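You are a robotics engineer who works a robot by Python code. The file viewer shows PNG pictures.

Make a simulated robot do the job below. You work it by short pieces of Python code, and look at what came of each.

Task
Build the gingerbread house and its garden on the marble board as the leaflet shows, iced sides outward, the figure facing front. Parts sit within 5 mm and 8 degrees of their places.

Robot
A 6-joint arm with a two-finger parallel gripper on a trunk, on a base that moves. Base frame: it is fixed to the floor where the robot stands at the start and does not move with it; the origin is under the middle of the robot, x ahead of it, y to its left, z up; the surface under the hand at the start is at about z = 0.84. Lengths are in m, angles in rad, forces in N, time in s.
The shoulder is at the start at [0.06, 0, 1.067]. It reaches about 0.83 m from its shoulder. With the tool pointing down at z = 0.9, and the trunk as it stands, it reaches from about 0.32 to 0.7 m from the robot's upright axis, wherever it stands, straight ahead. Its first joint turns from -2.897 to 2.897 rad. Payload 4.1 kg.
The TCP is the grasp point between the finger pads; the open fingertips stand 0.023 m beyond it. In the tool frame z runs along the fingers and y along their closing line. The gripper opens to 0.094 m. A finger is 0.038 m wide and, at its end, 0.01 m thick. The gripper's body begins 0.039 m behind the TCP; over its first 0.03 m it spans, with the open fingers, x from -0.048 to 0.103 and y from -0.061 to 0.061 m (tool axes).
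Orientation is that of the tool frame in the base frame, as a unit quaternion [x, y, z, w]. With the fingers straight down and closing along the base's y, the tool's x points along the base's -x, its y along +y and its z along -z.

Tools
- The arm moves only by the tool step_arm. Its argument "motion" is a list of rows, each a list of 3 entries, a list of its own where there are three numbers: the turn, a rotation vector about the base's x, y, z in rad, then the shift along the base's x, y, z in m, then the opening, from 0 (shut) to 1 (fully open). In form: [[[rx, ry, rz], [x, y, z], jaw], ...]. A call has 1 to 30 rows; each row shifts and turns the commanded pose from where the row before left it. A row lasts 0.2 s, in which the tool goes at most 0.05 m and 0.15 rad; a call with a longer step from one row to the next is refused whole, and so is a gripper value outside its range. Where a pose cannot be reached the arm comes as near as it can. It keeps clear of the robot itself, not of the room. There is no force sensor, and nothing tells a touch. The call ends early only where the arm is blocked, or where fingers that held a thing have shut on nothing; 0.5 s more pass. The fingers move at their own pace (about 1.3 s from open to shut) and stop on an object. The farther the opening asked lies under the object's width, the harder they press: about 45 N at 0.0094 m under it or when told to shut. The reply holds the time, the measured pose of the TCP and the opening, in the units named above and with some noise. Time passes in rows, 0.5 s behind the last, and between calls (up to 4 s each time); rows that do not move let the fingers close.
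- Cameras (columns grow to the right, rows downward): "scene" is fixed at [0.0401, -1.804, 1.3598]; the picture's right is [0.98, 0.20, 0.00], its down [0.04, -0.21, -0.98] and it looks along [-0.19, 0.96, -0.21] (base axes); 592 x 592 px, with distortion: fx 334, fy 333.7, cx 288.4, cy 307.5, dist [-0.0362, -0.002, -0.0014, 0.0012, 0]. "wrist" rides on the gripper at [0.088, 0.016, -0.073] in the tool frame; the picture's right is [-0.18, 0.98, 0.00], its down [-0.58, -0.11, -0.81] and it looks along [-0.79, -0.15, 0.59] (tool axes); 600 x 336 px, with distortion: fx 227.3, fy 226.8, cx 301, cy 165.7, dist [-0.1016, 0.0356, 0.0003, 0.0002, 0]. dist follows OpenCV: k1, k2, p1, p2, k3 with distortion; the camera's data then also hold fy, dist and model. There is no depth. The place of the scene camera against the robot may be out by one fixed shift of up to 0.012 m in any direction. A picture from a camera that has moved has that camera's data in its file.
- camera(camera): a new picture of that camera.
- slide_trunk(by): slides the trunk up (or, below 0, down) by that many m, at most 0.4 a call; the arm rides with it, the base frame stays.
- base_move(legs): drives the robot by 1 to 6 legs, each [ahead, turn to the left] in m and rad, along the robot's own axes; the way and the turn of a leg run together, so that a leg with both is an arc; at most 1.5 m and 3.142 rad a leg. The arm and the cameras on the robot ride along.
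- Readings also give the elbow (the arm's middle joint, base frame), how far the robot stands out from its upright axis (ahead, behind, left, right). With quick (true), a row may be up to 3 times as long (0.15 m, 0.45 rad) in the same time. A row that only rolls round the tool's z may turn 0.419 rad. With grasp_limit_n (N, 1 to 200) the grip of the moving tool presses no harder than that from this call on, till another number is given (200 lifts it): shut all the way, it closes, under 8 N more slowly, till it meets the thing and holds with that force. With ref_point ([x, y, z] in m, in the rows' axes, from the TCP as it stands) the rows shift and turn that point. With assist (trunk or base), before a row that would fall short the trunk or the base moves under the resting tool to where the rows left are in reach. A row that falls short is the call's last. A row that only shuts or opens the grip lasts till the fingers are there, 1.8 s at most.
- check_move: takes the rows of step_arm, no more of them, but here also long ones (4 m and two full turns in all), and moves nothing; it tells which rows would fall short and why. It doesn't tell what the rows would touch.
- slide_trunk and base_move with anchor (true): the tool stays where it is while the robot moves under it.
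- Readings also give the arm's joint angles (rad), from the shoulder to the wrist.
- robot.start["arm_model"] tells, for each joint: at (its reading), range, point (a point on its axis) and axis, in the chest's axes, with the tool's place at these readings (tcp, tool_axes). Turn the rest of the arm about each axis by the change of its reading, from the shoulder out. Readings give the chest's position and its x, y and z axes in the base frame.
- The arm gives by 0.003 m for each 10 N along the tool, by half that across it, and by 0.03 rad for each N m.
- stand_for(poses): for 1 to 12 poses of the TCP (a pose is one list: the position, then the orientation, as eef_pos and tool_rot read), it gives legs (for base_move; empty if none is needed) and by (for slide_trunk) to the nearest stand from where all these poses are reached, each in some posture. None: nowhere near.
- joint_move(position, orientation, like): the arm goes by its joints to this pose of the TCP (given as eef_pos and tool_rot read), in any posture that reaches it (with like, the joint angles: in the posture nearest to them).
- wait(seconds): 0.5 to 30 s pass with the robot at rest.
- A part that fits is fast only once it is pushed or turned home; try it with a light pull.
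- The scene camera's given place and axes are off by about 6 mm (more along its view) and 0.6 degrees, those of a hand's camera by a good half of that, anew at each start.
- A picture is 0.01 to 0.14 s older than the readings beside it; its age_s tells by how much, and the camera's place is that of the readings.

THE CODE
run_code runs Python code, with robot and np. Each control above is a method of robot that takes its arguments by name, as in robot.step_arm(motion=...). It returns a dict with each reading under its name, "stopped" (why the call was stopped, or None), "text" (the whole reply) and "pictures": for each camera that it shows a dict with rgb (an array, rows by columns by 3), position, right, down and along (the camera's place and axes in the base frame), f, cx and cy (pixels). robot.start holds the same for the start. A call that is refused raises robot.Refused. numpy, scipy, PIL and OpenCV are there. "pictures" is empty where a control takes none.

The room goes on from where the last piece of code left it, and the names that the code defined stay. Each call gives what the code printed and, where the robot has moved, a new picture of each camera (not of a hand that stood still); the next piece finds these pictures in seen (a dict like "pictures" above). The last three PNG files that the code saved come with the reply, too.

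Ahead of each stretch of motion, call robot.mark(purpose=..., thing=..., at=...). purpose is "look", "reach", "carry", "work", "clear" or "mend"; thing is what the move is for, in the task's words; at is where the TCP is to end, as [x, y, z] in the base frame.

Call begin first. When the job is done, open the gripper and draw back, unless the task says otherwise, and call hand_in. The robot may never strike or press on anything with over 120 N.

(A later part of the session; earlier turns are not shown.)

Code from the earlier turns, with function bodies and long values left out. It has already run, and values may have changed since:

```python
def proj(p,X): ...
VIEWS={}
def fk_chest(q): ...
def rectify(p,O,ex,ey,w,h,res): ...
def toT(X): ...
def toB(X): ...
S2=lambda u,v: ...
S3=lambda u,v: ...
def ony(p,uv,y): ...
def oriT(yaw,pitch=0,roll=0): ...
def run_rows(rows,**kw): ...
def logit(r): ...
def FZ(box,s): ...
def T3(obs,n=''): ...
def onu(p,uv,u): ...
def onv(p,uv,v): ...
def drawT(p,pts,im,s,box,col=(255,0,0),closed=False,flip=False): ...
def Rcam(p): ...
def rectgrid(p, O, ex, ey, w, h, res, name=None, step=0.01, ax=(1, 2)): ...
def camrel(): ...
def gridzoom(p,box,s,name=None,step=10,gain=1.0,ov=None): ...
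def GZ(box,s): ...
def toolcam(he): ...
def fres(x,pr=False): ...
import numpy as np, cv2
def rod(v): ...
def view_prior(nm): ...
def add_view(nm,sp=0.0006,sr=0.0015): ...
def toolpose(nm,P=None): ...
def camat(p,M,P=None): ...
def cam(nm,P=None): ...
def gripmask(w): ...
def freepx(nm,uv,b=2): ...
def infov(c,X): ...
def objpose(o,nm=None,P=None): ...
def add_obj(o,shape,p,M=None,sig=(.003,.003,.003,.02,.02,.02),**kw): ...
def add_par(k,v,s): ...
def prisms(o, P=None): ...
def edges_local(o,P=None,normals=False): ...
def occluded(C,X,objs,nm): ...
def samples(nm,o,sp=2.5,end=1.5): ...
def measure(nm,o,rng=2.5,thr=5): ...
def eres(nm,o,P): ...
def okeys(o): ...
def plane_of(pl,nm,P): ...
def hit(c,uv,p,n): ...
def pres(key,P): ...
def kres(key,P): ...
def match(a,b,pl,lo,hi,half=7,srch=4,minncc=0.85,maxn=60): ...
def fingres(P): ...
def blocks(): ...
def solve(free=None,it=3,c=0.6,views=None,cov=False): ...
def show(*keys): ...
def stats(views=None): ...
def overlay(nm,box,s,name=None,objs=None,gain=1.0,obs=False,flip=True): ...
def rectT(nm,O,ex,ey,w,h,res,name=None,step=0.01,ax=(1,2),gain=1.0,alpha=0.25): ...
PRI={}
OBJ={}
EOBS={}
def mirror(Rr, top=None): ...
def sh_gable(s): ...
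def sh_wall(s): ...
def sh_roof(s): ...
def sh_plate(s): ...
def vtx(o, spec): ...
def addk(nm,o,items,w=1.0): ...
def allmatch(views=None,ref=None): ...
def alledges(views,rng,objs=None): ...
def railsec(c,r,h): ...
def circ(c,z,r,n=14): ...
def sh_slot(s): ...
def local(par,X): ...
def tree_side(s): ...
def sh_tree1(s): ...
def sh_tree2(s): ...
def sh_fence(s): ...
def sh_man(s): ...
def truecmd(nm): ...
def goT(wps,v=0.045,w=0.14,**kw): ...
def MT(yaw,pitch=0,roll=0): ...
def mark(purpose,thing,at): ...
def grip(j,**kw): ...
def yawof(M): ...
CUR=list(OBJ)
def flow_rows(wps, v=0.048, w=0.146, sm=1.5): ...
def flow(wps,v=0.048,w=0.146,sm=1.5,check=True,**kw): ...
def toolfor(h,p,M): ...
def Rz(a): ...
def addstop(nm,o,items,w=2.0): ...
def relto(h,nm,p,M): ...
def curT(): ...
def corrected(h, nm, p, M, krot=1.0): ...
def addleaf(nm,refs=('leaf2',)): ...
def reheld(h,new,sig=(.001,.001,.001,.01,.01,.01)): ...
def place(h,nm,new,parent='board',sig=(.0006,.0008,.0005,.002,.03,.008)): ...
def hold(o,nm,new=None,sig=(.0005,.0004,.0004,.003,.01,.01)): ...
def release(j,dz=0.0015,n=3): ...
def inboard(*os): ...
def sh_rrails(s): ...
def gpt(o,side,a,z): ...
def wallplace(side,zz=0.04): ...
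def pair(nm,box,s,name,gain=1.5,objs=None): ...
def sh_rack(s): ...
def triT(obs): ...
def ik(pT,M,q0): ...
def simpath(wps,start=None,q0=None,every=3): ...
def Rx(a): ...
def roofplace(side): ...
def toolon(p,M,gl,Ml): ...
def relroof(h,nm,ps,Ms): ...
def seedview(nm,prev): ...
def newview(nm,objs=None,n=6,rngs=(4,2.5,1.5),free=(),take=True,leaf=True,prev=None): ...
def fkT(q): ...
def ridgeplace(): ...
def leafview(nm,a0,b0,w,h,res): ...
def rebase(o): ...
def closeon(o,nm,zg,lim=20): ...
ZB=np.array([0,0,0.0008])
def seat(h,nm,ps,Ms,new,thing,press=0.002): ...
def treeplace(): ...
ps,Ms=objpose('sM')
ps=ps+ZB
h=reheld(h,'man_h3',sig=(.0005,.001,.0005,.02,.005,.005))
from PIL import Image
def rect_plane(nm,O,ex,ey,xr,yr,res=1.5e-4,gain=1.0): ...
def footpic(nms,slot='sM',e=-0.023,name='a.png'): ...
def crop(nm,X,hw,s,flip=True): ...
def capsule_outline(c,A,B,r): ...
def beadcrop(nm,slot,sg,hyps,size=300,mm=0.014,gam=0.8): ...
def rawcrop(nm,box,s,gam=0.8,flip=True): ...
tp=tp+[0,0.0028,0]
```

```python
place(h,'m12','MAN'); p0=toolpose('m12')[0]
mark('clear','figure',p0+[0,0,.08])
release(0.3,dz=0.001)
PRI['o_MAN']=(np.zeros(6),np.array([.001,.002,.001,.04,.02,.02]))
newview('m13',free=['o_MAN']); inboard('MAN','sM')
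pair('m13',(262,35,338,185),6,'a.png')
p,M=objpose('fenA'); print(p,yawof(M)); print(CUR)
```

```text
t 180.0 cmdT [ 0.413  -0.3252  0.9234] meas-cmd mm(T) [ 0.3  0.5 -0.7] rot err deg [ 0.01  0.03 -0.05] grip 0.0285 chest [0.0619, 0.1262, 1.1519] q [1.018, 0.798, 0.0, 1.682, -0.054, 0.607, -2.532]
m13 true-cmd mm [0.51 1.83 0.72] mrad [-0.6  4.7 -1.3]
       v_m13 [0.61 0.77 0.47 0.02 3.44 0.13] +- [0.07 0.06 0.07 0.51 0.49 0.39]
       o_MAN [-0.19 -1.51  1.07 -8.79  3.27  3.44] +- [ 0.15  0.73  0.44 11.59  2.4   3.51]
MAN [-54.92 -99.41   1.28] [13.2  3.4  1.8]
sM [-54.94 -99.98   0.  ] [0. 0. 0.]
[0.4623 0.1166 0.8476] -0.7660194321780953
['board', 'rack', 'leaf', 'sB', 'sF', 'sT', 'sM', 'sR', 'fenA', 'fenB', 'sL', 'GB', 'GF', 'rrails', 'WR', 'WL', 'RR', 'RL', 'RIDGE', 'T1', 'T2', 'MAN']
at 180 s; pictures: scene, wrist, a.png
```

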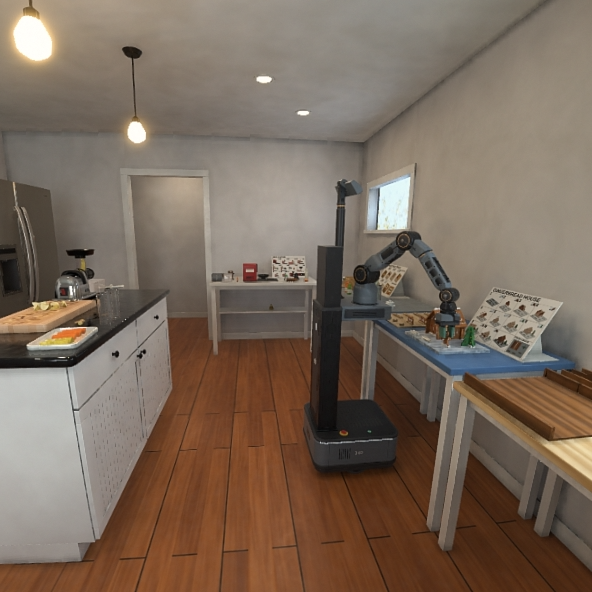

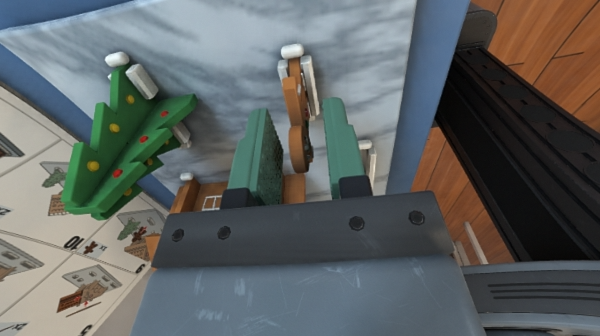

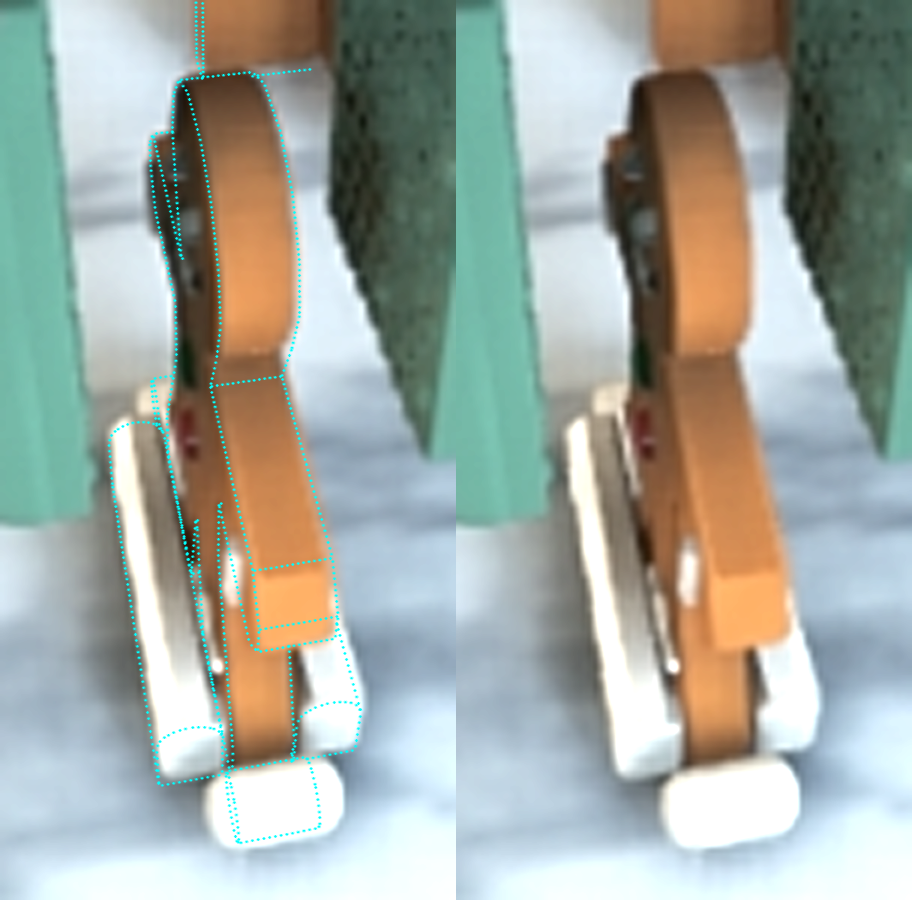

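```python
p,M=objpose('fenA'); G0=p+M@[0,0,0.042]; GM=MT(90+yawof(M))
p0=curT()[0]
wps=[(p0+[0,0,0.04],None,0.3,0.03),(p0+[0,0.02,0.125],GM,0.3),([0.44,-0.08,1.055],None,0.3),(G0+[0,-0.01,0.11],GM,0.3),(G0+[0,0,0.05],None,0.3),(G0,None,0.3,0.022)]
simpath(wps,every=1)
print(robot.check_move(motion=flow_rows(wps))['text'])
ims=[rect_plane(nm,objpose(o)[0]+objpose(o)[1]@[-0.00325,0,0],-M[:,1],M[:,2],(-.045,.045),(-.01,.06),res=2e-4) for o in ['fenA','fenB'] for nm in ['rack1','wA5']]
Image.fromarray(np.vstack([np.hstack(ims[:2]),np.hstack(ims[2:])])).save('a.png')
```

```text
0 [ 0.413 -0.325  0.933] [ 1.02  0.78  1.68 -0.05  0.63 -2.54] e 0.0000 dq 0.02
1 [ 0.413 -0.324  0.959] [ 1.02  0.72  1.69 -0.04  0.68 -2.54] e 0.0000 dq 0.06
2 [ 0.413 -0.317  0.998] [ 1.01  0.63  1.7  -0.03  0.78 -2.56] e 0.0000 dq 0.10
3 [ 0.414 -0.301  1.036] [ 1.    0.54  1.72 -0.01  0.87 -2.56] e 0.0000 dq 0.09
4 [ 0.418 -0.266  1.05 ] [ 0.95  0.45  1.83 -0.    0.87 -2.51] e 0.0000 dq 0.10
5 [ 0.423 -0.221  1.051] [ 0.88  0.36  1.96 -0.    0.82 -2.44] e 0.0000 dq 0.13
6 [ 0.428 -0.176  1.052] [ 0.79  0.28  2.07 -0.    0.79 -2.35] e 0.0000 dq 0.11
7 [ 0.434 -0.131  1.053] [ 0.7   0.21  2.17 -0.    0.76 -2.26] e 0.0000 dq 0.10
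8 [ 0.439 -0.086  1.053] [ 0.58  0.15  2.25 -0.    0.74 -2.14] e 0.0000 dq 0.11
9 [ 0.444 -0.043  1.044] [ 0.46  0.13  2.32 -0.    0.69 -2.02] e 0.0000 dq 0.12
10 [0.45  0.    1.031] [ 0.33  0.13  2.37 -0.    0.64 -1.89] e 0.0000 dq 0.13
11 [0.455 0.044 1.018] [ 0.18  0.15  2.4  -0.    0.59 -1.75] e 0.0000 dq 0.14
12 [0.46  0.085 1.004] [ 0.05  0.2   2.4  -0.    0.54 -1.61] e 0.0000 dq 0.14
13 [0.462 0.11  0.975] [-0.04  0.3   2.4  -0.    0.44 -1.52] e 0.0000 dq 0.10
14 [0.462 0.116 0.938] [-0.06  0.42  2.39 -0.    0.33 -1.5 ] e 0.0000 dq 0.12
15 [0.462 0.117 0.915] [-0.06  0.5   2.38 -0.    0.26 -1.5 ] e 0.0000 dq 0.08
16 [0.462 0.117 0.896] [-0.06  0.57  2.36 -0.    0.21 -1.5 ] e 0.0000 dq 0.07
17 [0.462 0.117 0.89 ] [-0.06  0.59  2.36 -0.    0.19 -1.5 ] e 0.0000 dq 0.02
every row is in reach
at 180 s; pictures: scene, wrist, a.png
```

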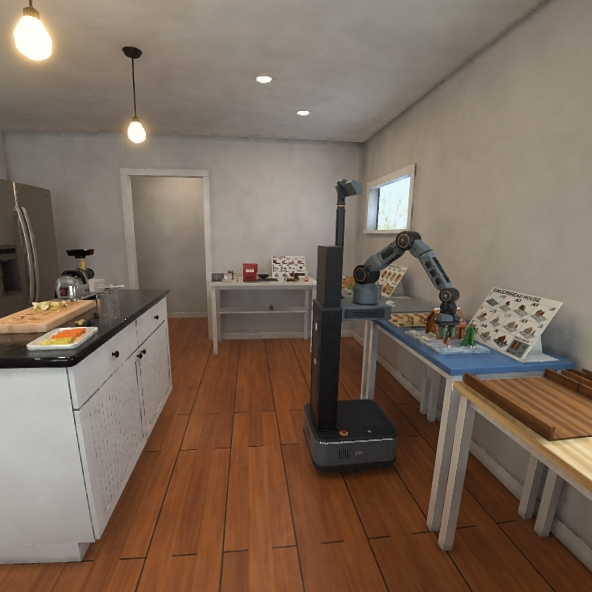

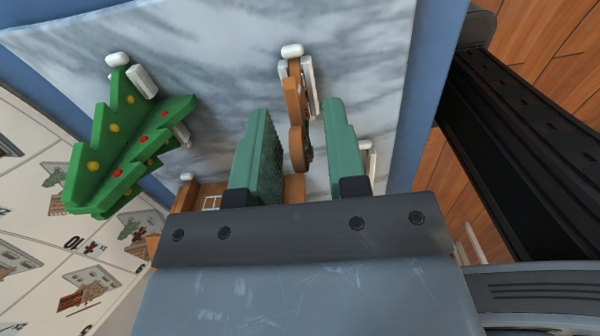

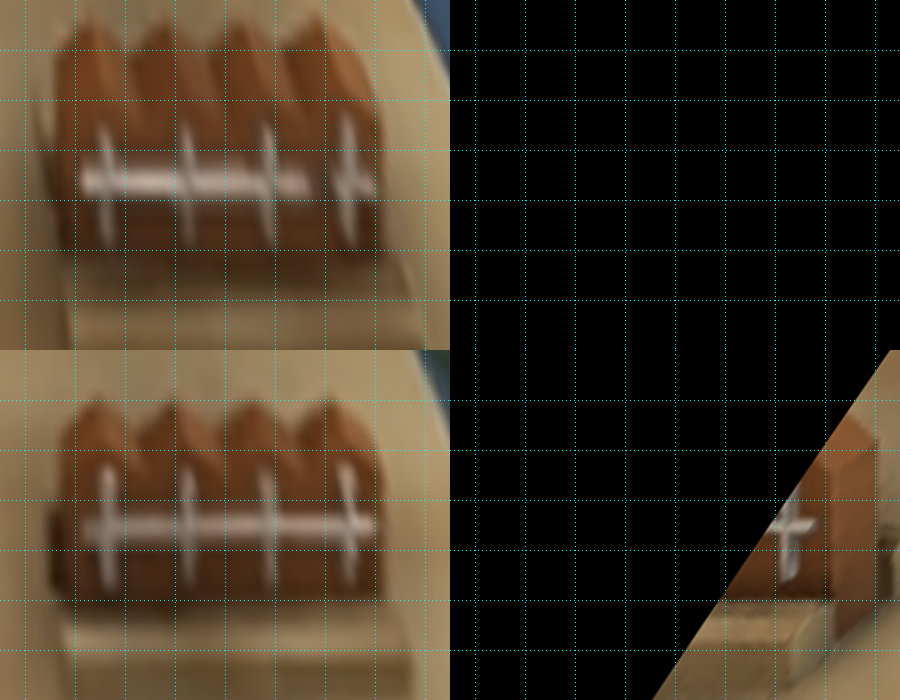

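```python
mark('reach','fence',G0)
flow(wps)
newview('fa1',leaf=False,free=['o_fenA'])
p,M=objpose('fenA'); tpp,tMM=toolpose('fa1'); print('fence in tool mm',np.round((p+M@[0,0,.042]-tpp)@tMM*1e3,2))
pair('fa1',(250,30,350,200),5,'a.png')
```

```text
t 184.1 cmdT [0.4621 0.1166 0.8896] meas-cmd mm(T) [-0.5  0.1  1. ] rot err deg [ 0.16 -0.03  0.08] grip 0.0286 chest [0.0618, 0.1264, 1.152] q [-0.059, 0.59, 0.0, 2.36, 0.01, 0.192, -1.51]
fa1 true-cmd mm [0.26 1.1  0.39] mrad [ 2.5  2.6 -0.2]
       v_fa1 [ 0.26  0.37 -0.93 -0.04  0.76 -0.19] +- [0.05 0.06 0.06 1.1  0.46 0.6 ]
      o_fenA [-0.28 -0.84  0.    0.   -0.46 -3.03] +- [0.07 0.04 0.   0.   2.1  1.05]
fence in tool mm [1.01 0.25 0.38]
at 184 s; pictures: scene, wrist, a.png
```

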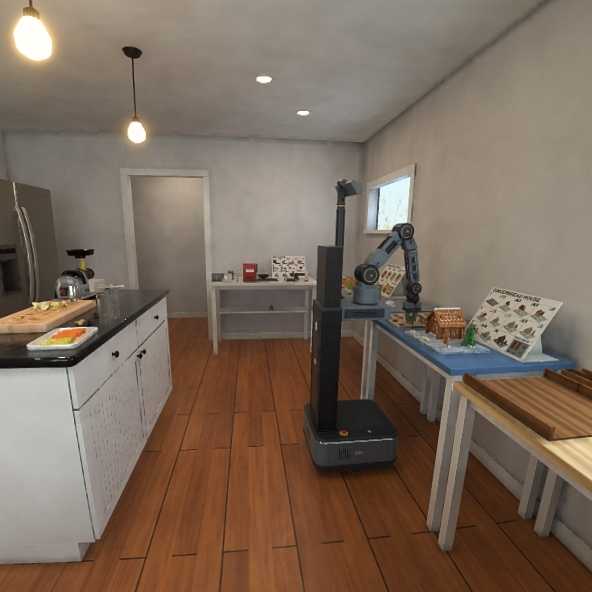

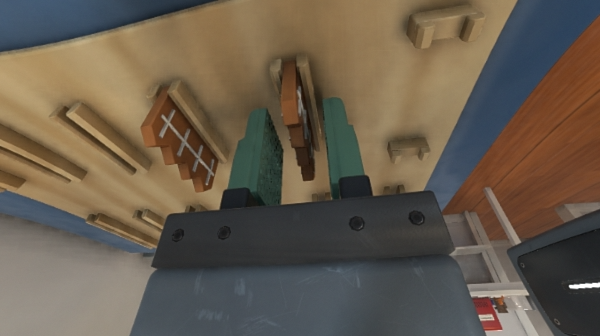

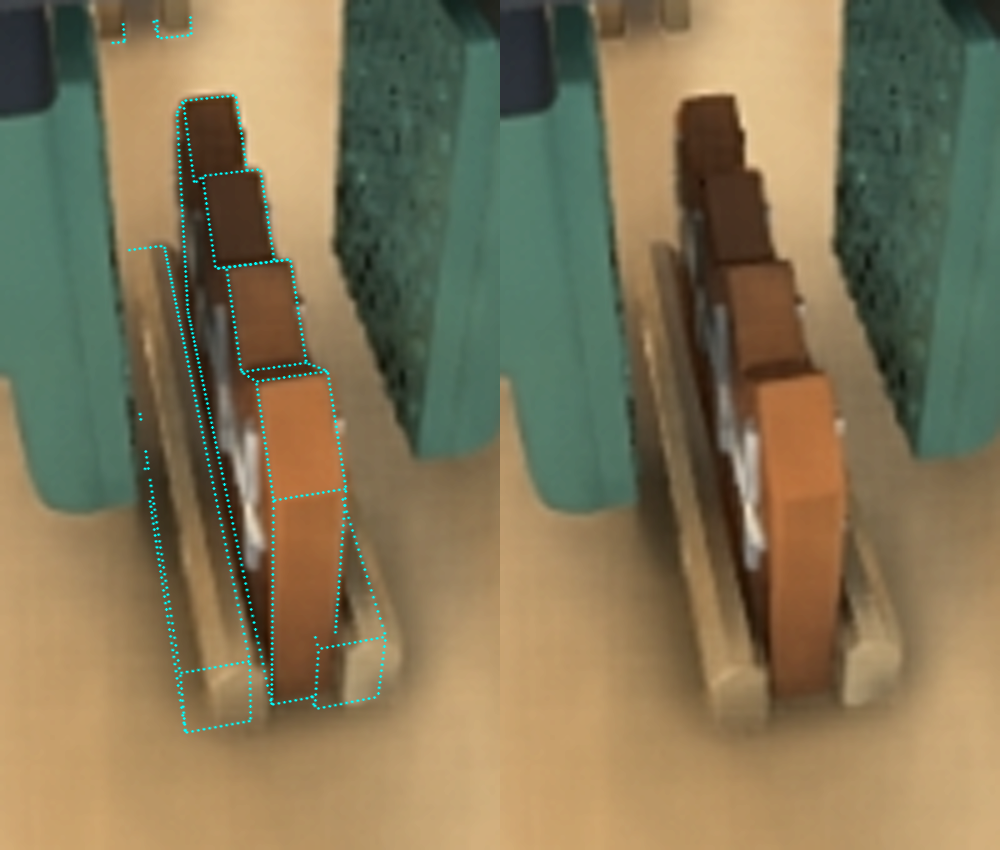

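```python
h=closeon('fenA','fa1',0.042,lim=25); print(h)
print(OBJ['sR'],PRI['o_sR'],OBJ['sL'],OBJ['sM'],OBJ['sT'],OBJ['sF'],OBJ['sB'])
out=[]
for nm,sl in [('m6','sR'),('m2','sR'),('gF3','sR'),('gB7','sR')]:
    p,M=objpose(sl); c=cam(nm); uv=proj(c,(p+M@[0,0,0.007])[None])[0]
    x,y=int(uv[0]),int(uv[1]); box=(x-33,y-40,x+33,y+40)
    out.append(np.vstack([overlay(nm,box,6,objs=[sl],gain=1.1),overlay(nm,box,6,objs=[],gain=1.1)]))
Image.fromarray(np.hstack(out)).save('a.png')
```

```text
t 185.7 cmdT [0.4621 0.1166 0.8896] meas-cmd mm(T) [-0.4 -0.2  0.9] rot err deg [ 0.16 -0.03  0.08] grip 0.0063 chest [0.0618, 0.1265, 1.152] q [-0.059, 0.59, 0.0, 2.36, 0.009, 0.192, -1.51]
fa1g true-cmd mm [0.26 0.9  0.3 ] mrad [ 2.4  2.2 -0.8]
      v_fa1g [ 0.2   0.51 -0.91 -0.02  0.6  -0.74] +- [0.06 0.06 0.07 1.11 0.48 0.6 ]
fenA_h
{'shape': 'slotF', 'p': array([-0.1  ,  0.002,  0.   ]), 'M': array([[1., 0., 0.],
       [0., 1., 0.],
       [0., 0., 1.]]), 'parent': 'board', 'nofit': True} (array([0., 0., 0., 0., 0., 0.]), array([0.0002, 0.0002, 0.    , 0.    , 0.    , 0.    ])) {'shape': 'slotF', 'p': array([-0.1  ,  0.118,  0.   ]), 'M': array([[1., 0., 0.],
       [0., 1., 0.],
       [0., 0., 1.]]), 'parent': 'board', 'nofit': True} {'shape': 'slotM', 'p': array([-0.055, -0.1  ,  0.   ]), 'M': array([[1., 0., 0.],
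       [0., 1., 0.],
       [0., 0., 1.]]), 'parent': 'board', 'nofit': True} {'shape': 'slotT', 'p': array([ 0.06 , -0.105,  0.   ]), 'M': array([[1., 0., 0.],
       [0., 1., 0.],
       [0., 0., 1.]]), 'parent': 'board', 'nofit': True} {'shape': 'slotG', 'p': array([-0.015,  0.06 ,  0.   ]), 'M': array([[1., 0., 0.],
       [0., 1., 0.],
       [0., 0., 1.]]), 'parent': 'board', 'nofit': True} {'shape': 'slotG', 'p': array([0.085, 0.06 , 0.   ]), 'M': array([[1., 0., 0.],
       [0., 1., 0.],
       [0., 0., 1.]]), 'parent': 'board', 'nofit': True}
at 186 s; pictures: scene, wrist, a.png
```

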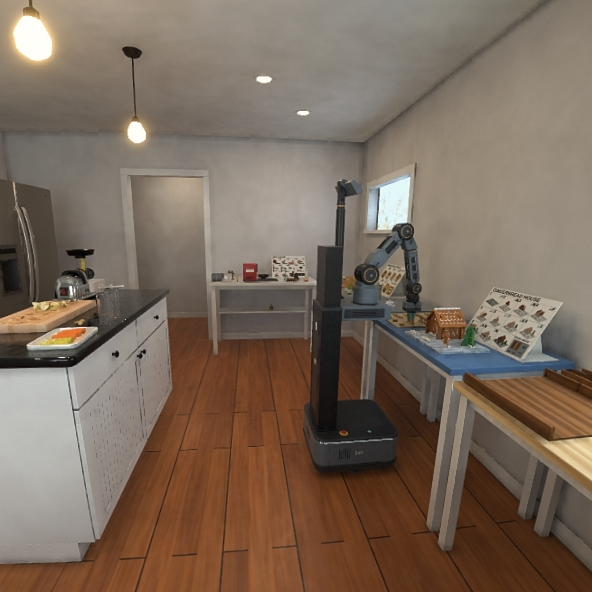

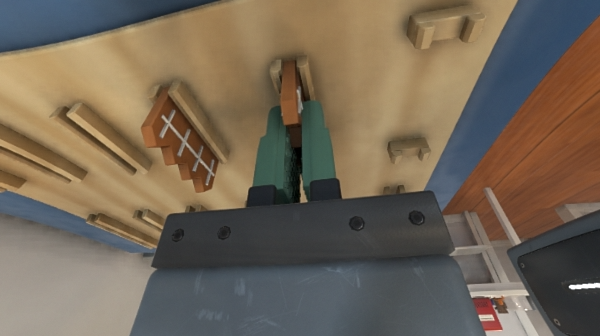

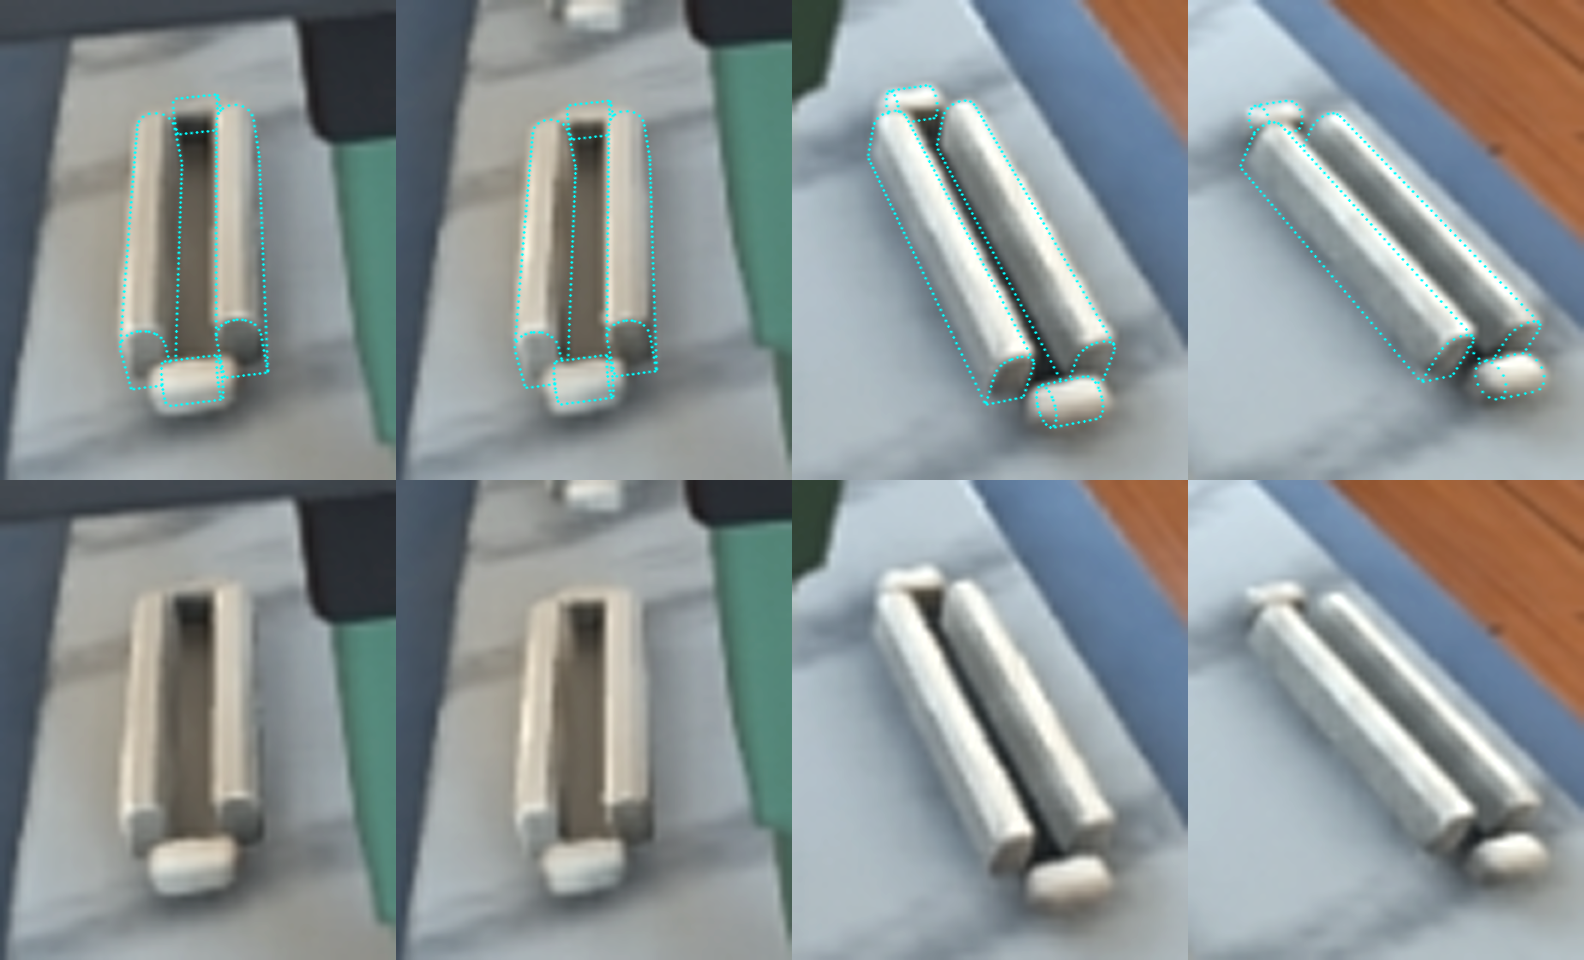

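```python
ps,Ms=objpose('sR'); ps=ps+ZB
def tilted(Ms,a): return Ms@rod([a,0,0])
tp,tM=toolfor(h,ps+[0,-0.0008,0.019],tilted(Ms,-0.035))
G0=curT()[0]
wps=[(G0+[0,0,0.03],None,0,0.022),([0.455,0.095,0.975],None,0),([0.405,-0.02,1.0],None,0),([0.370,-0.15,1.0],tM,0),([tp[0]-0.001,tp[1],0.98],tM,0),(tp,tM,0,0.024)]
simpath(wps,every=1)
mark('carry','fence',toolfor(h,ps,Ms)[0])
flow(wps)
newview('fa2',free=['o_'+h]); relto(h,'fa2',ps,Ms)
pair('fa2',(255,25,335,135),7,'a.png',gain=1.1)
```

```text
0 [0.462 0.117 0.897] [-0.06  0.57  2.37  0.    0.21 -1.5 ] e 0.0000 dq 0.02
1 [0.461 0.114 0.919] [-0.05  0.49  2.38  0.    0.27 -1.51] e 0.0000 dq 0.08
2 [0.457 0.101 0.955] [-0.01  0.35  2.42  0.    0.37 -1.56] e 0.0000 dq 0.13
3 [0.444 0.07  0.98 ] [ 0.1   0.24  2.46  0.    0.44 -1.66] e 0.0000 dq 0.11
4 [0.426 0.028 0.99 ] [ 0.26  0.19  2.49  0.    0.46 -1.82] e 0.0000 dq 0.16
5 [ 0.408 -0.015  0.998] [ 0.43  0.16  2.5  -0.    0.49 -1.99] e 0.0000 dq 0.17
6 [ 0.394 -0.06   1.   ] [ 0.59  0.17  2.46 -0.02  0.5  -2.14] e 0.0000 dq 0.16
7 [ 0.382 -0.105  1.   ] [ 0.73  0.21  2.41 -0.03  0.51 -2.27] e 0.0000 dq 0.14
8 [ 0.372 -0.151  0.997] [ 0.85  0.27  2.32 -0.04  0.53 -2.38] e 0.0000 dq 0.12
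9 [ 0.369 -0.196  0.987] [ 0.94  0.37  2.2  -0.04  0.54 -2.47] e 0.0000 dq 0.12
10 [ 0.369 -0.221  0.97 ] [ 0.98  0.46  2.13 -0.04  0.52 -2.51] e 0.0000 dq 0.09
11 [ 0.369 -0.223  0.947] [ 0.98  0.53  2.12 -0.04  0.47 -2.51] e 0.0000 dq 0.07
12 [ 0.369 -0.223  0.925] [ 0.98  0.59  2.11 -0.05  0.42 -2.51] e 0.0000 dq 0.06
13 [ 0.369 -0.223  0.917] [ 0.98  0.61  2.1  -0.05  0.4  -2.5 ] e 0.0000 dq 0.02
t 189.1 cmdT [ 0.3694 -0.2235  0.9175] meas-cmd mm(T) [0.5 0.1 0.8] rot err deg [-0.11 -0.02  0.1 ] grip 0.0062 chest [0.0619, 0.1263, 1.1519] q [0.983, 0.609, 0.0, 2.107, -0.049, 0.398, -2.503]
fa2 true-cmd mm [0.28 0.09 0.47] mrad [0.3 0.6 4. ]
       v_fa2 [-0.29 -0.47  0.14  1.36 -0.23  2.47] +- [0.06 0.08 0.1  1.01 0.63 0.53]
    o_fenA_h [ 0.01 -0.12 -0.09  0.42 -1.15  2.56] +- [0.22 0.23 0.35 2.94 3.99 7.45]
part vs place: mm [ 0.27 -0.81 19.39] mrad [-34.3  -0.2   6.6]
at 189 s; pictures: scene, wrist, a.png
```

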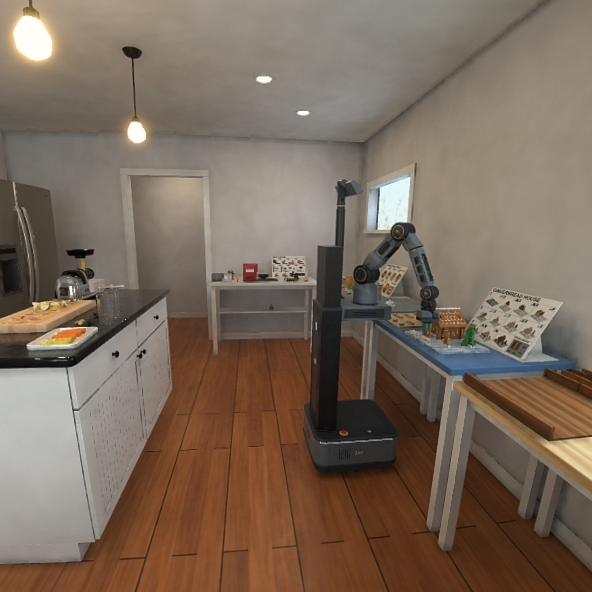

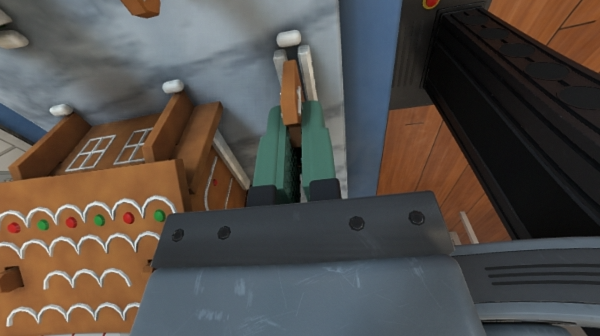

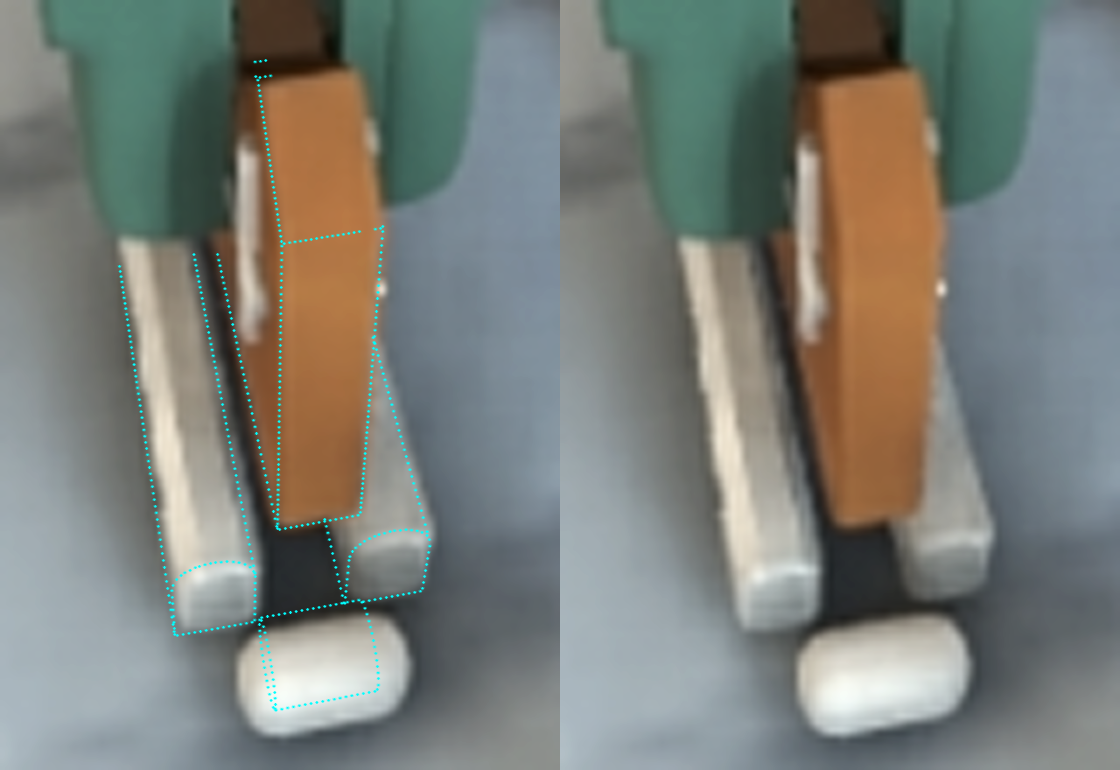

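```python
def fence_in(h,nm,ps,Ms,dv=0.0):
    W_=[]
    for z,v_,a in [(0.0125,-0.001,-0.035),(0.0072,-0.001,-0.035),(0.0055,0.0006,-0.035),(0.002,0.0,-0.015),(-0.0015,-0.0002,0)]:
        q,N=corrected(h,nm,ps+Ms@[0,v_+dv,z],tilted(Ms,a),krot=0.6); W_.append((q,N,0))
    mark('carry','fence',W_[-1][0]); goT(W_)
    h2=reheld(h,h+'2'); newview(nm+'s',free=['o_'+h2]); d,_=relto(h2,nm+'s',ps,Ms); return h2,d
h,d=fence_in(h,'fa2',ps,Ms)
pair('fa2s',(255,25,335,135),7,'a.png',gain=1.1)
```

```text
t 190.5 cmdT [ 0.3691 -0.2243  0.8966] meas-cmd mm(T) [-0.3  0.   1. ] rot err deg [-0.1  -0.04  0.13] grip 0.0062 chest [0.0618, 0.1263, 1.152] q [0.993, 0.675, 0.0, 2.073, 0.0, 0.391, -2.555]
fa2s true-cmd mm [ 0.21 -0.05  0.75] mrad [-0.6  0.4  6.2]
      v_fa2s [ 0.26 -0.23 -0.57  1.48  0.42  3.29] +- [0.06 0.07 0.1  1.06 0.68 0.53]
   o_fenA_h2 [-0.06 -0.24 -0.17  2.06  0.99 -0.63] +- [0.37 0.64 0.76 8.89 5.8  9.17]
part vs place: mm [-0.13 -0.62 -1.39] mrad [1.3 1.  3.2]
at 190 s; pictures: scene, wrist, a.png
```

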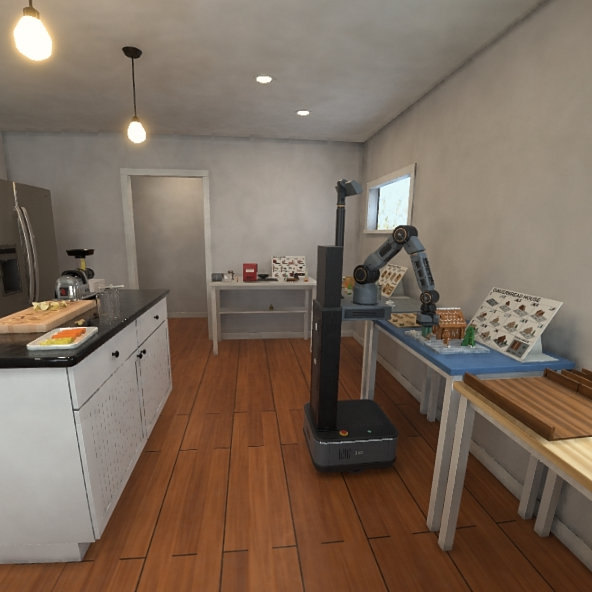

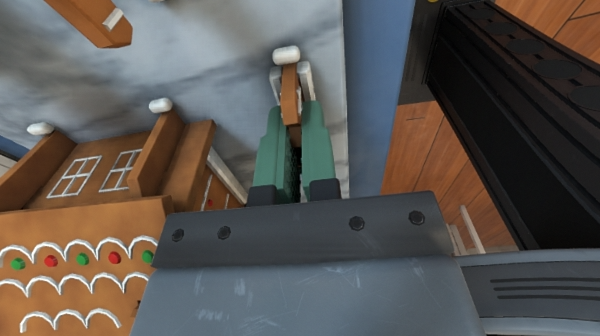

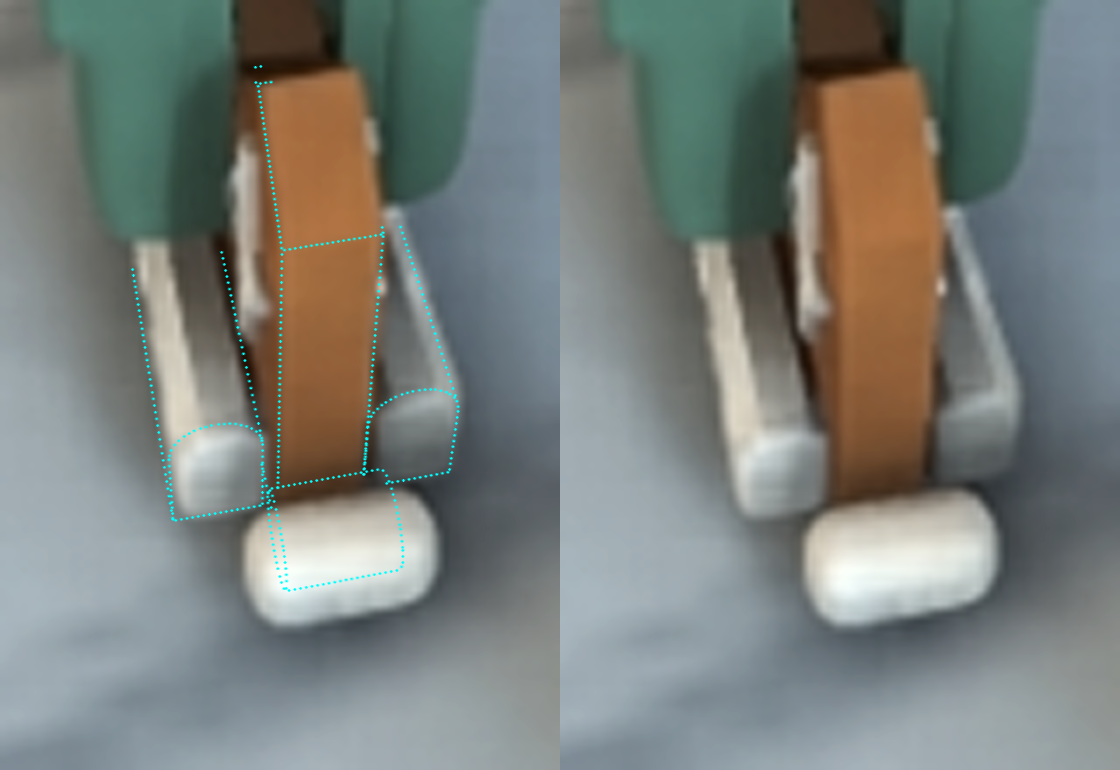

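```python
place(h,'fa2s','FR'); p0=curT()[0]
mark('clear','fence',p0+[0,0,.08])
release(0.3,dz=0.0005)
newview('fa2r',free=['o_FR'],prev='fa2s'); inboard('FR','sR')
pair('fa2r',(250,30,350,200),5,'a.png',gain=1.1)
q,N=objpose('FR'); assert np.linalg.norm(q-ps)<0.0025
p,M=objpose('fenB'); G0=p+M@[0,0,0.042]; GM=MT(90+yawof(M)); p0=curT()[0]
wps=[(p0+[0,0,0.035],None,0.3,0.028),([p0[0],p0[1]+0.01,0.99],None,0.3),([0.375,-0.13,1.003],None,0.3),([0.412,-0.02,1.0],GM,0.3),(G0+[-0.01,-0.01,0.085],GM,0.3),(G0+[0,0,0.045],None,0.3),(G0,None,0.3,0.022)]
simpath(wps,every=2)
mark('reach','fence',G0)
flow(wps)
newview('fb1',leaf=False,free=['o_fenB'])
p,M=objpose('fenB'); tpp,tMM=toolpose('fb1'); print('fence in tool mm',np.round((p+M@[0,0,.042]-tpp)@tMM*1e3,2))
pair('fb1',(250,30,350,200),5,'b.png')
```

```text
t 191.8 cmdT [ 0.3691 -0.2243  0.8971] meas-cmd mm(T) [-1.7 -1.3  0.2] rot err deg [-0.1  -0.04  0.13] grip 0.0278 chest [0.0618, 0.1263, 1.152] q [0.995, 0.675, 0.0, 2.075, 0.0, 0.389, -2.557]
fa2r true-cmd mm [-1.06 -0.21  0.35] mrad [-1.2  0.5  7.8]
      v_fa2r [ 0.53 -0.35 -0.75  0.79  1.32  4.9 ] +- [0.07 0.1  0.11 1.07 0.79 0.61]
        o_FR [-0.36 -0.2   0.55  0.28  8.69  2.71] +- [0.21 0.43 0.33 1.96 4.88 2.47]
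FR [-100.43    1.23   -0.04] [1.5 9.7 5.9]
sR [-99.95   2.05   0.  ] [0. 0. 0.]
0 [ 0.369 -0.224  0.906] [ 0.99  0.66  2.07  0.    0.41 -2.55] e 0.0000 dq 0.02
2 [ 0.369 -0.214  0.973] [ 0.98  0.45  2.13  0.    0.56 -2.54] e 0.0000 dq 0.12
4 [ 0.376 -0.136  1.001] [ 0.82  0.25  2.34  0.    0.56 -2.38] e 0.0000 dq 0.11
6 [ 0.404 -0.046  1.001] [ 0.54  0.17  2.46  0.    0.51 -2.1 ] e 0.0000 dq 0.15
8 [0.456 0.029 0.99 ] [ 0.23  0.25  2.39 -0.    0.5  -1.79] e 0.0000 dq 0.14
10 [0.516 0.095 0.973] [ 0.01  0.41  2.21 -0.    0.52 -1.57] e 0.0000 dq 0.10
12 [0.536 0.116 0.916] [-0.05  0.61  2.12 -0.    0.41 -1.52] e 0.0000 dq 0.09
14 [0.536 0.116 0.89 ] [-0.05  0.69  2.1  -0.    0.35 -1.52] e 0.0000 dq 0.02
t 195.2 cmdT [0.5359 0.1161 0.8896] meas-cmd mm(T) [-1.2  0.   1.2] rot err deg [ 0.    0.   -0.07] grip 0.0278 chest [0.0619, 0.1264, 1.152] q [-0.047, 0.684, 0.0, 2.103, -0.002, 0.356, -1.513]
fb1 true-cmd mm [-0.47  0.75  0.55] mrad [-0.2  1.8 -0.3]
       v_fb1 [ 0.34  0.67 -0.58 -0.11  0.7   0.7 ] +- [0.06 0.06 0.11 0.95 0.44 0.59]
      o_fenB [-0.23 -0.79  0.    0.   -3.97 -1.2 ] +- [0.08 0.03 0.   0.   2.16 1.01]
fence in tool mm [ 0.77 -0.52  0.55]
at 195 s; pictures: scene, wrist, a.png, b.png
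```

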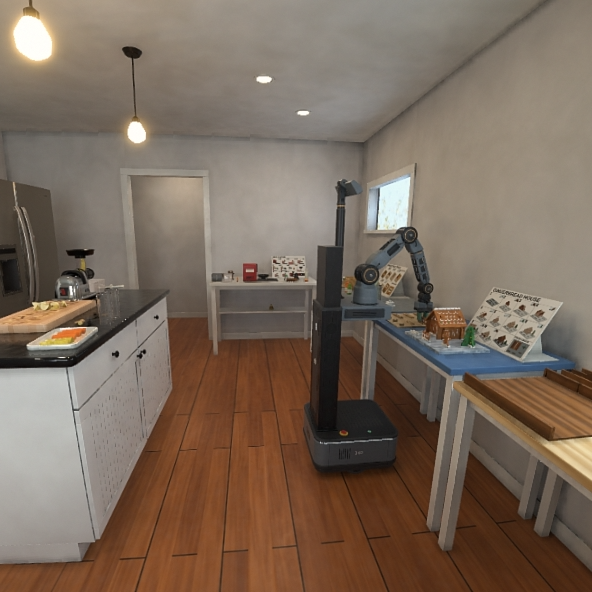

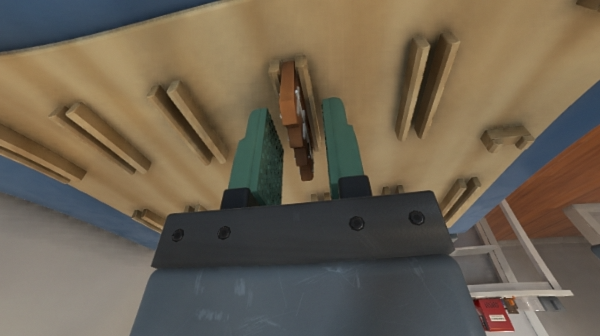

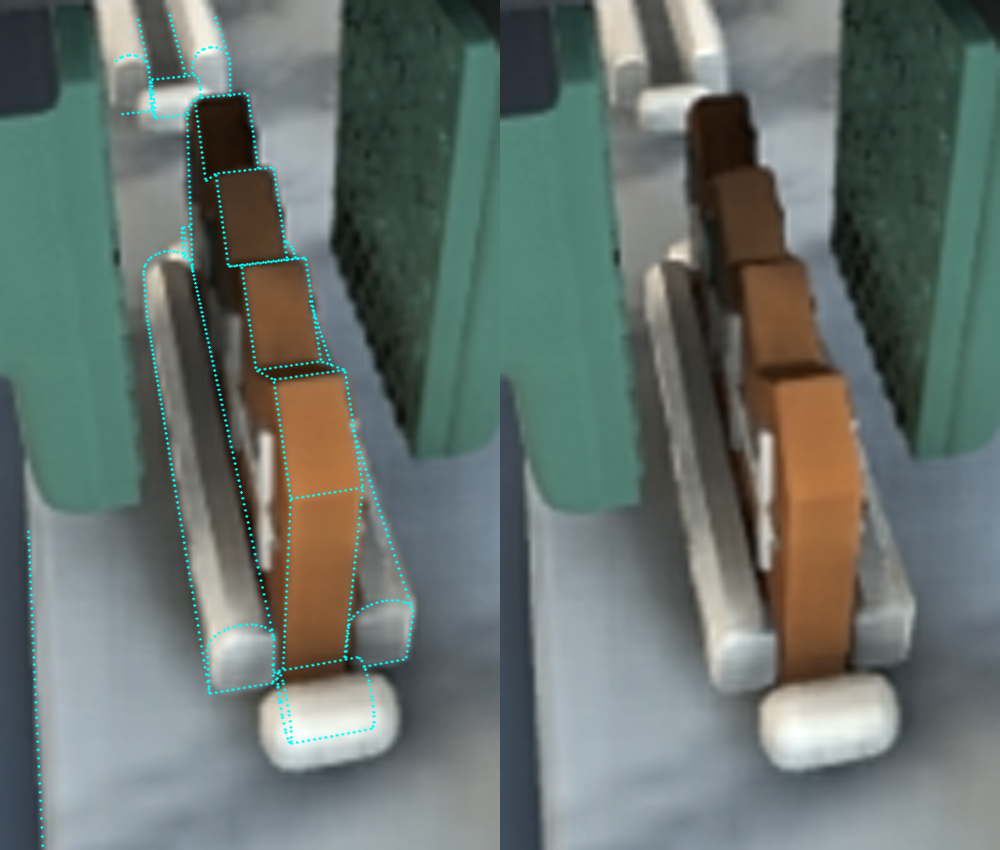

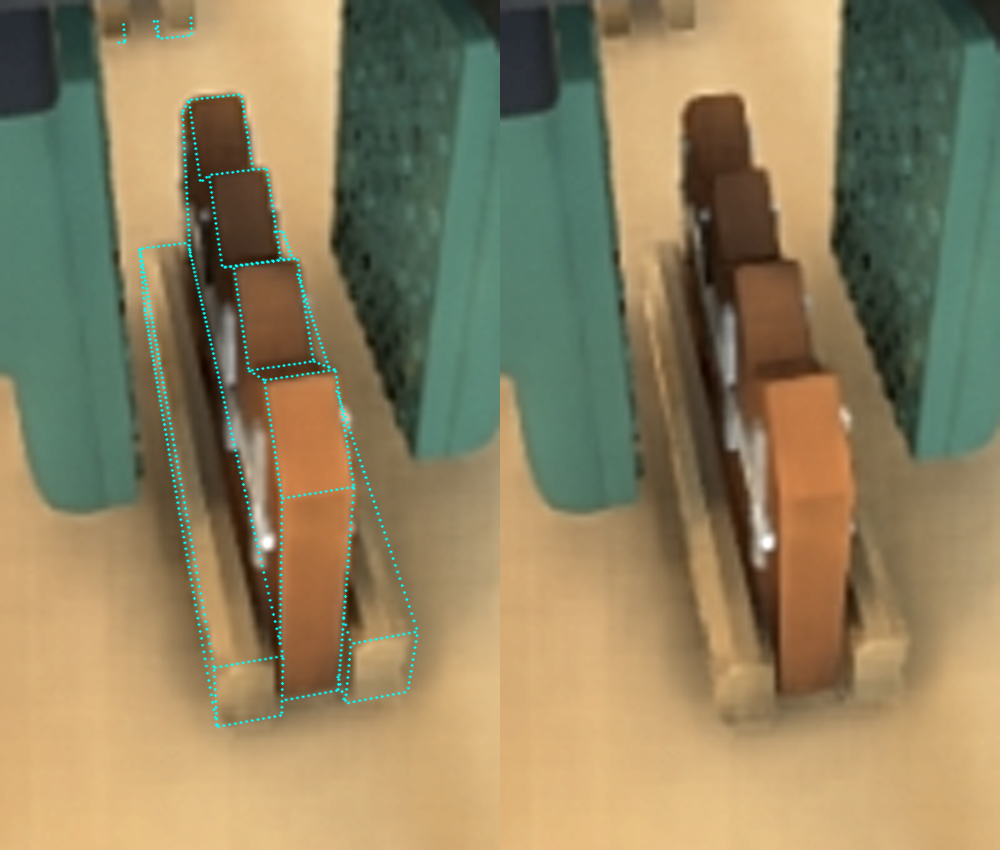

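```python
r=run_rows([[[0,0,0],[0,0,0],0]],grasp_limit_n=25); assert r['grip_width']>0.004
newview('fb1g',leaf=False,prev='fb1'); EOBS.pop(('fb1g','fenB'),None); solve(['v_fb1g'],it=2,c=.4)
h=hold('fenB','fb1g')
ps,Ms=objpose('sL'); ps=ps+[0,0,0.0002]
tp,tM=toolfor(h,ps+[-0.0002,-0.001,0.019],tilted(Ms,-0.035))
G0=curT()[0]
wps=[(G0+[0,0,0.03],None,0,0.022),([0.52,0.10,0.96],None,0),([0.41,-0.015,0.998],tM,0),([tp[0]-0.001,tp[1],0.988],tM,0),(tp,tM,0,0.026)]
simpath(wps,every=1)
mark('carry','fence',toolfor(h,ps,Ms)[0])
flow(wps)
newview('fb2',free=['o_'+h]); relto(h,'fb2',ps,Ms)
pair('fb2',(255,25,335,135),7,'a.png',gain=1.1)
```

```text
t 196.8 cmdT [0.5359 0.1161 0.8896] meas-cmd mm(T) [-1.1  0.4  1.1] rot err deg [ 0.    0.   -0.07] grip 0.0062 chest [0.0618, 0.1264, 1.152] q [-0.049, 0.684, 0.0, 2.103, -0.002, 0.354, -1.511]
fb1g true-cmd mm [0.19 1.08 0.63] mrad [-0.7  2.3 -0.1]
      v_fb1g [ 0.95  0.61 -0.4  -0.37  1.55  0.82] +- [0.09 0.06 0.12 0.97 0.47 0.61]
0 [0.536 0.116 0.896] [-0.05  0.67  2.1   0.    0.37 -1.52] e 0.0000 dq 0.01
1 [0.534 0.115 0.916] [-0.04  0.61  2.12  0.    0.41 -1.52] e 0.0000 dq 0.06
2 [0.524 0.103 0.945] [-0.01  0.5   2.18 -0.    0.46 -1.55] e 0.0000 dq 0.11
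3 [0.499 0.078 0.967] [ 0.06  0.4   2.27 -0.01  0.48 -1.61] e 0.0000 dq 0.11
4 [0.469 0.047 0.977] [ 0.16  0.31  2.36 -0.04  0.47 -1.69] e 0.0000 dq 0.10
5 [0.439 0.016 0.988] [ 0.27  0.23  2.44 -0.06  0.47 -1.79] e 0.0000 dq 0.12
6 [ 0.412 -0.018  0.995] [ 0.41  0.17  2.49 -0.07  0.47 -1.91] e 0.0000 dq 0.14
7 [ 0.392 -0.056  0.994] [ 0.57  0.18  2.49 -0.07  0.46 -2.07] e 0.0000 dq 0.16
8 [ 0.376 -0.093  0.987] [ 0.71  0.22  2.46 -0.06  0.44 -2.21] e 0.0000 dq 0.14
9 [ 0.37  -0.107  0.97 ] [ 0.76  0.29  2.44 -0.07  0.39 -2.26] e 0.0000 dq 0.07
10 [ 0.37  -0.107  0.946] [ 0.76  0.37  2.44 -0.09  0.31 -2.24] e 0.0000 dq 0.09
11 [ 0.37  -0.107  0.925] [ 0.76  0.45  2.43 -0.11  0.24 -2.22] e 0.0000 dq 0.08
12 [ 0.37  -0.107  0.917] [ 0.76  0.48  2.42 -0.12  0.22 -2.2 ] e 0.0000 dq 0.03
t 199.8 cmdT [ 0.3704 -0.1074  0.917 ] meas-cmd mm(T) [-1.6  0.3 -0.2] rot err deg [-0.03 -0.08  0.19] grip 0.0061 chest [0.0618, 0.1263, 1.152] q [0.757, 0.475, 0.0, 2.424, -0.108, 0.22, -2.22]
fb2 true-cmd mm [-0.19  1.02  0.24] mrad [5.8 3.4 3.9]
       v_fb2 [ 0.98  0.18 -0.2   3.74  2.59  0.8 ] +- [0.08 0.13 0.11 0.59 0.88 1.14]
    o_fenB_h [ 0.17  0.15  0.08 -0.   -6.39  0.22] +- [0.22 0.24 0.36 2.97 4.12 7.6 ]
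part vs place: mm [-0.35  0.42 19.3 ] mrad [-29.2  -2.7   4.2]
at 200 s; pictures: scene, wrist, a.png
```

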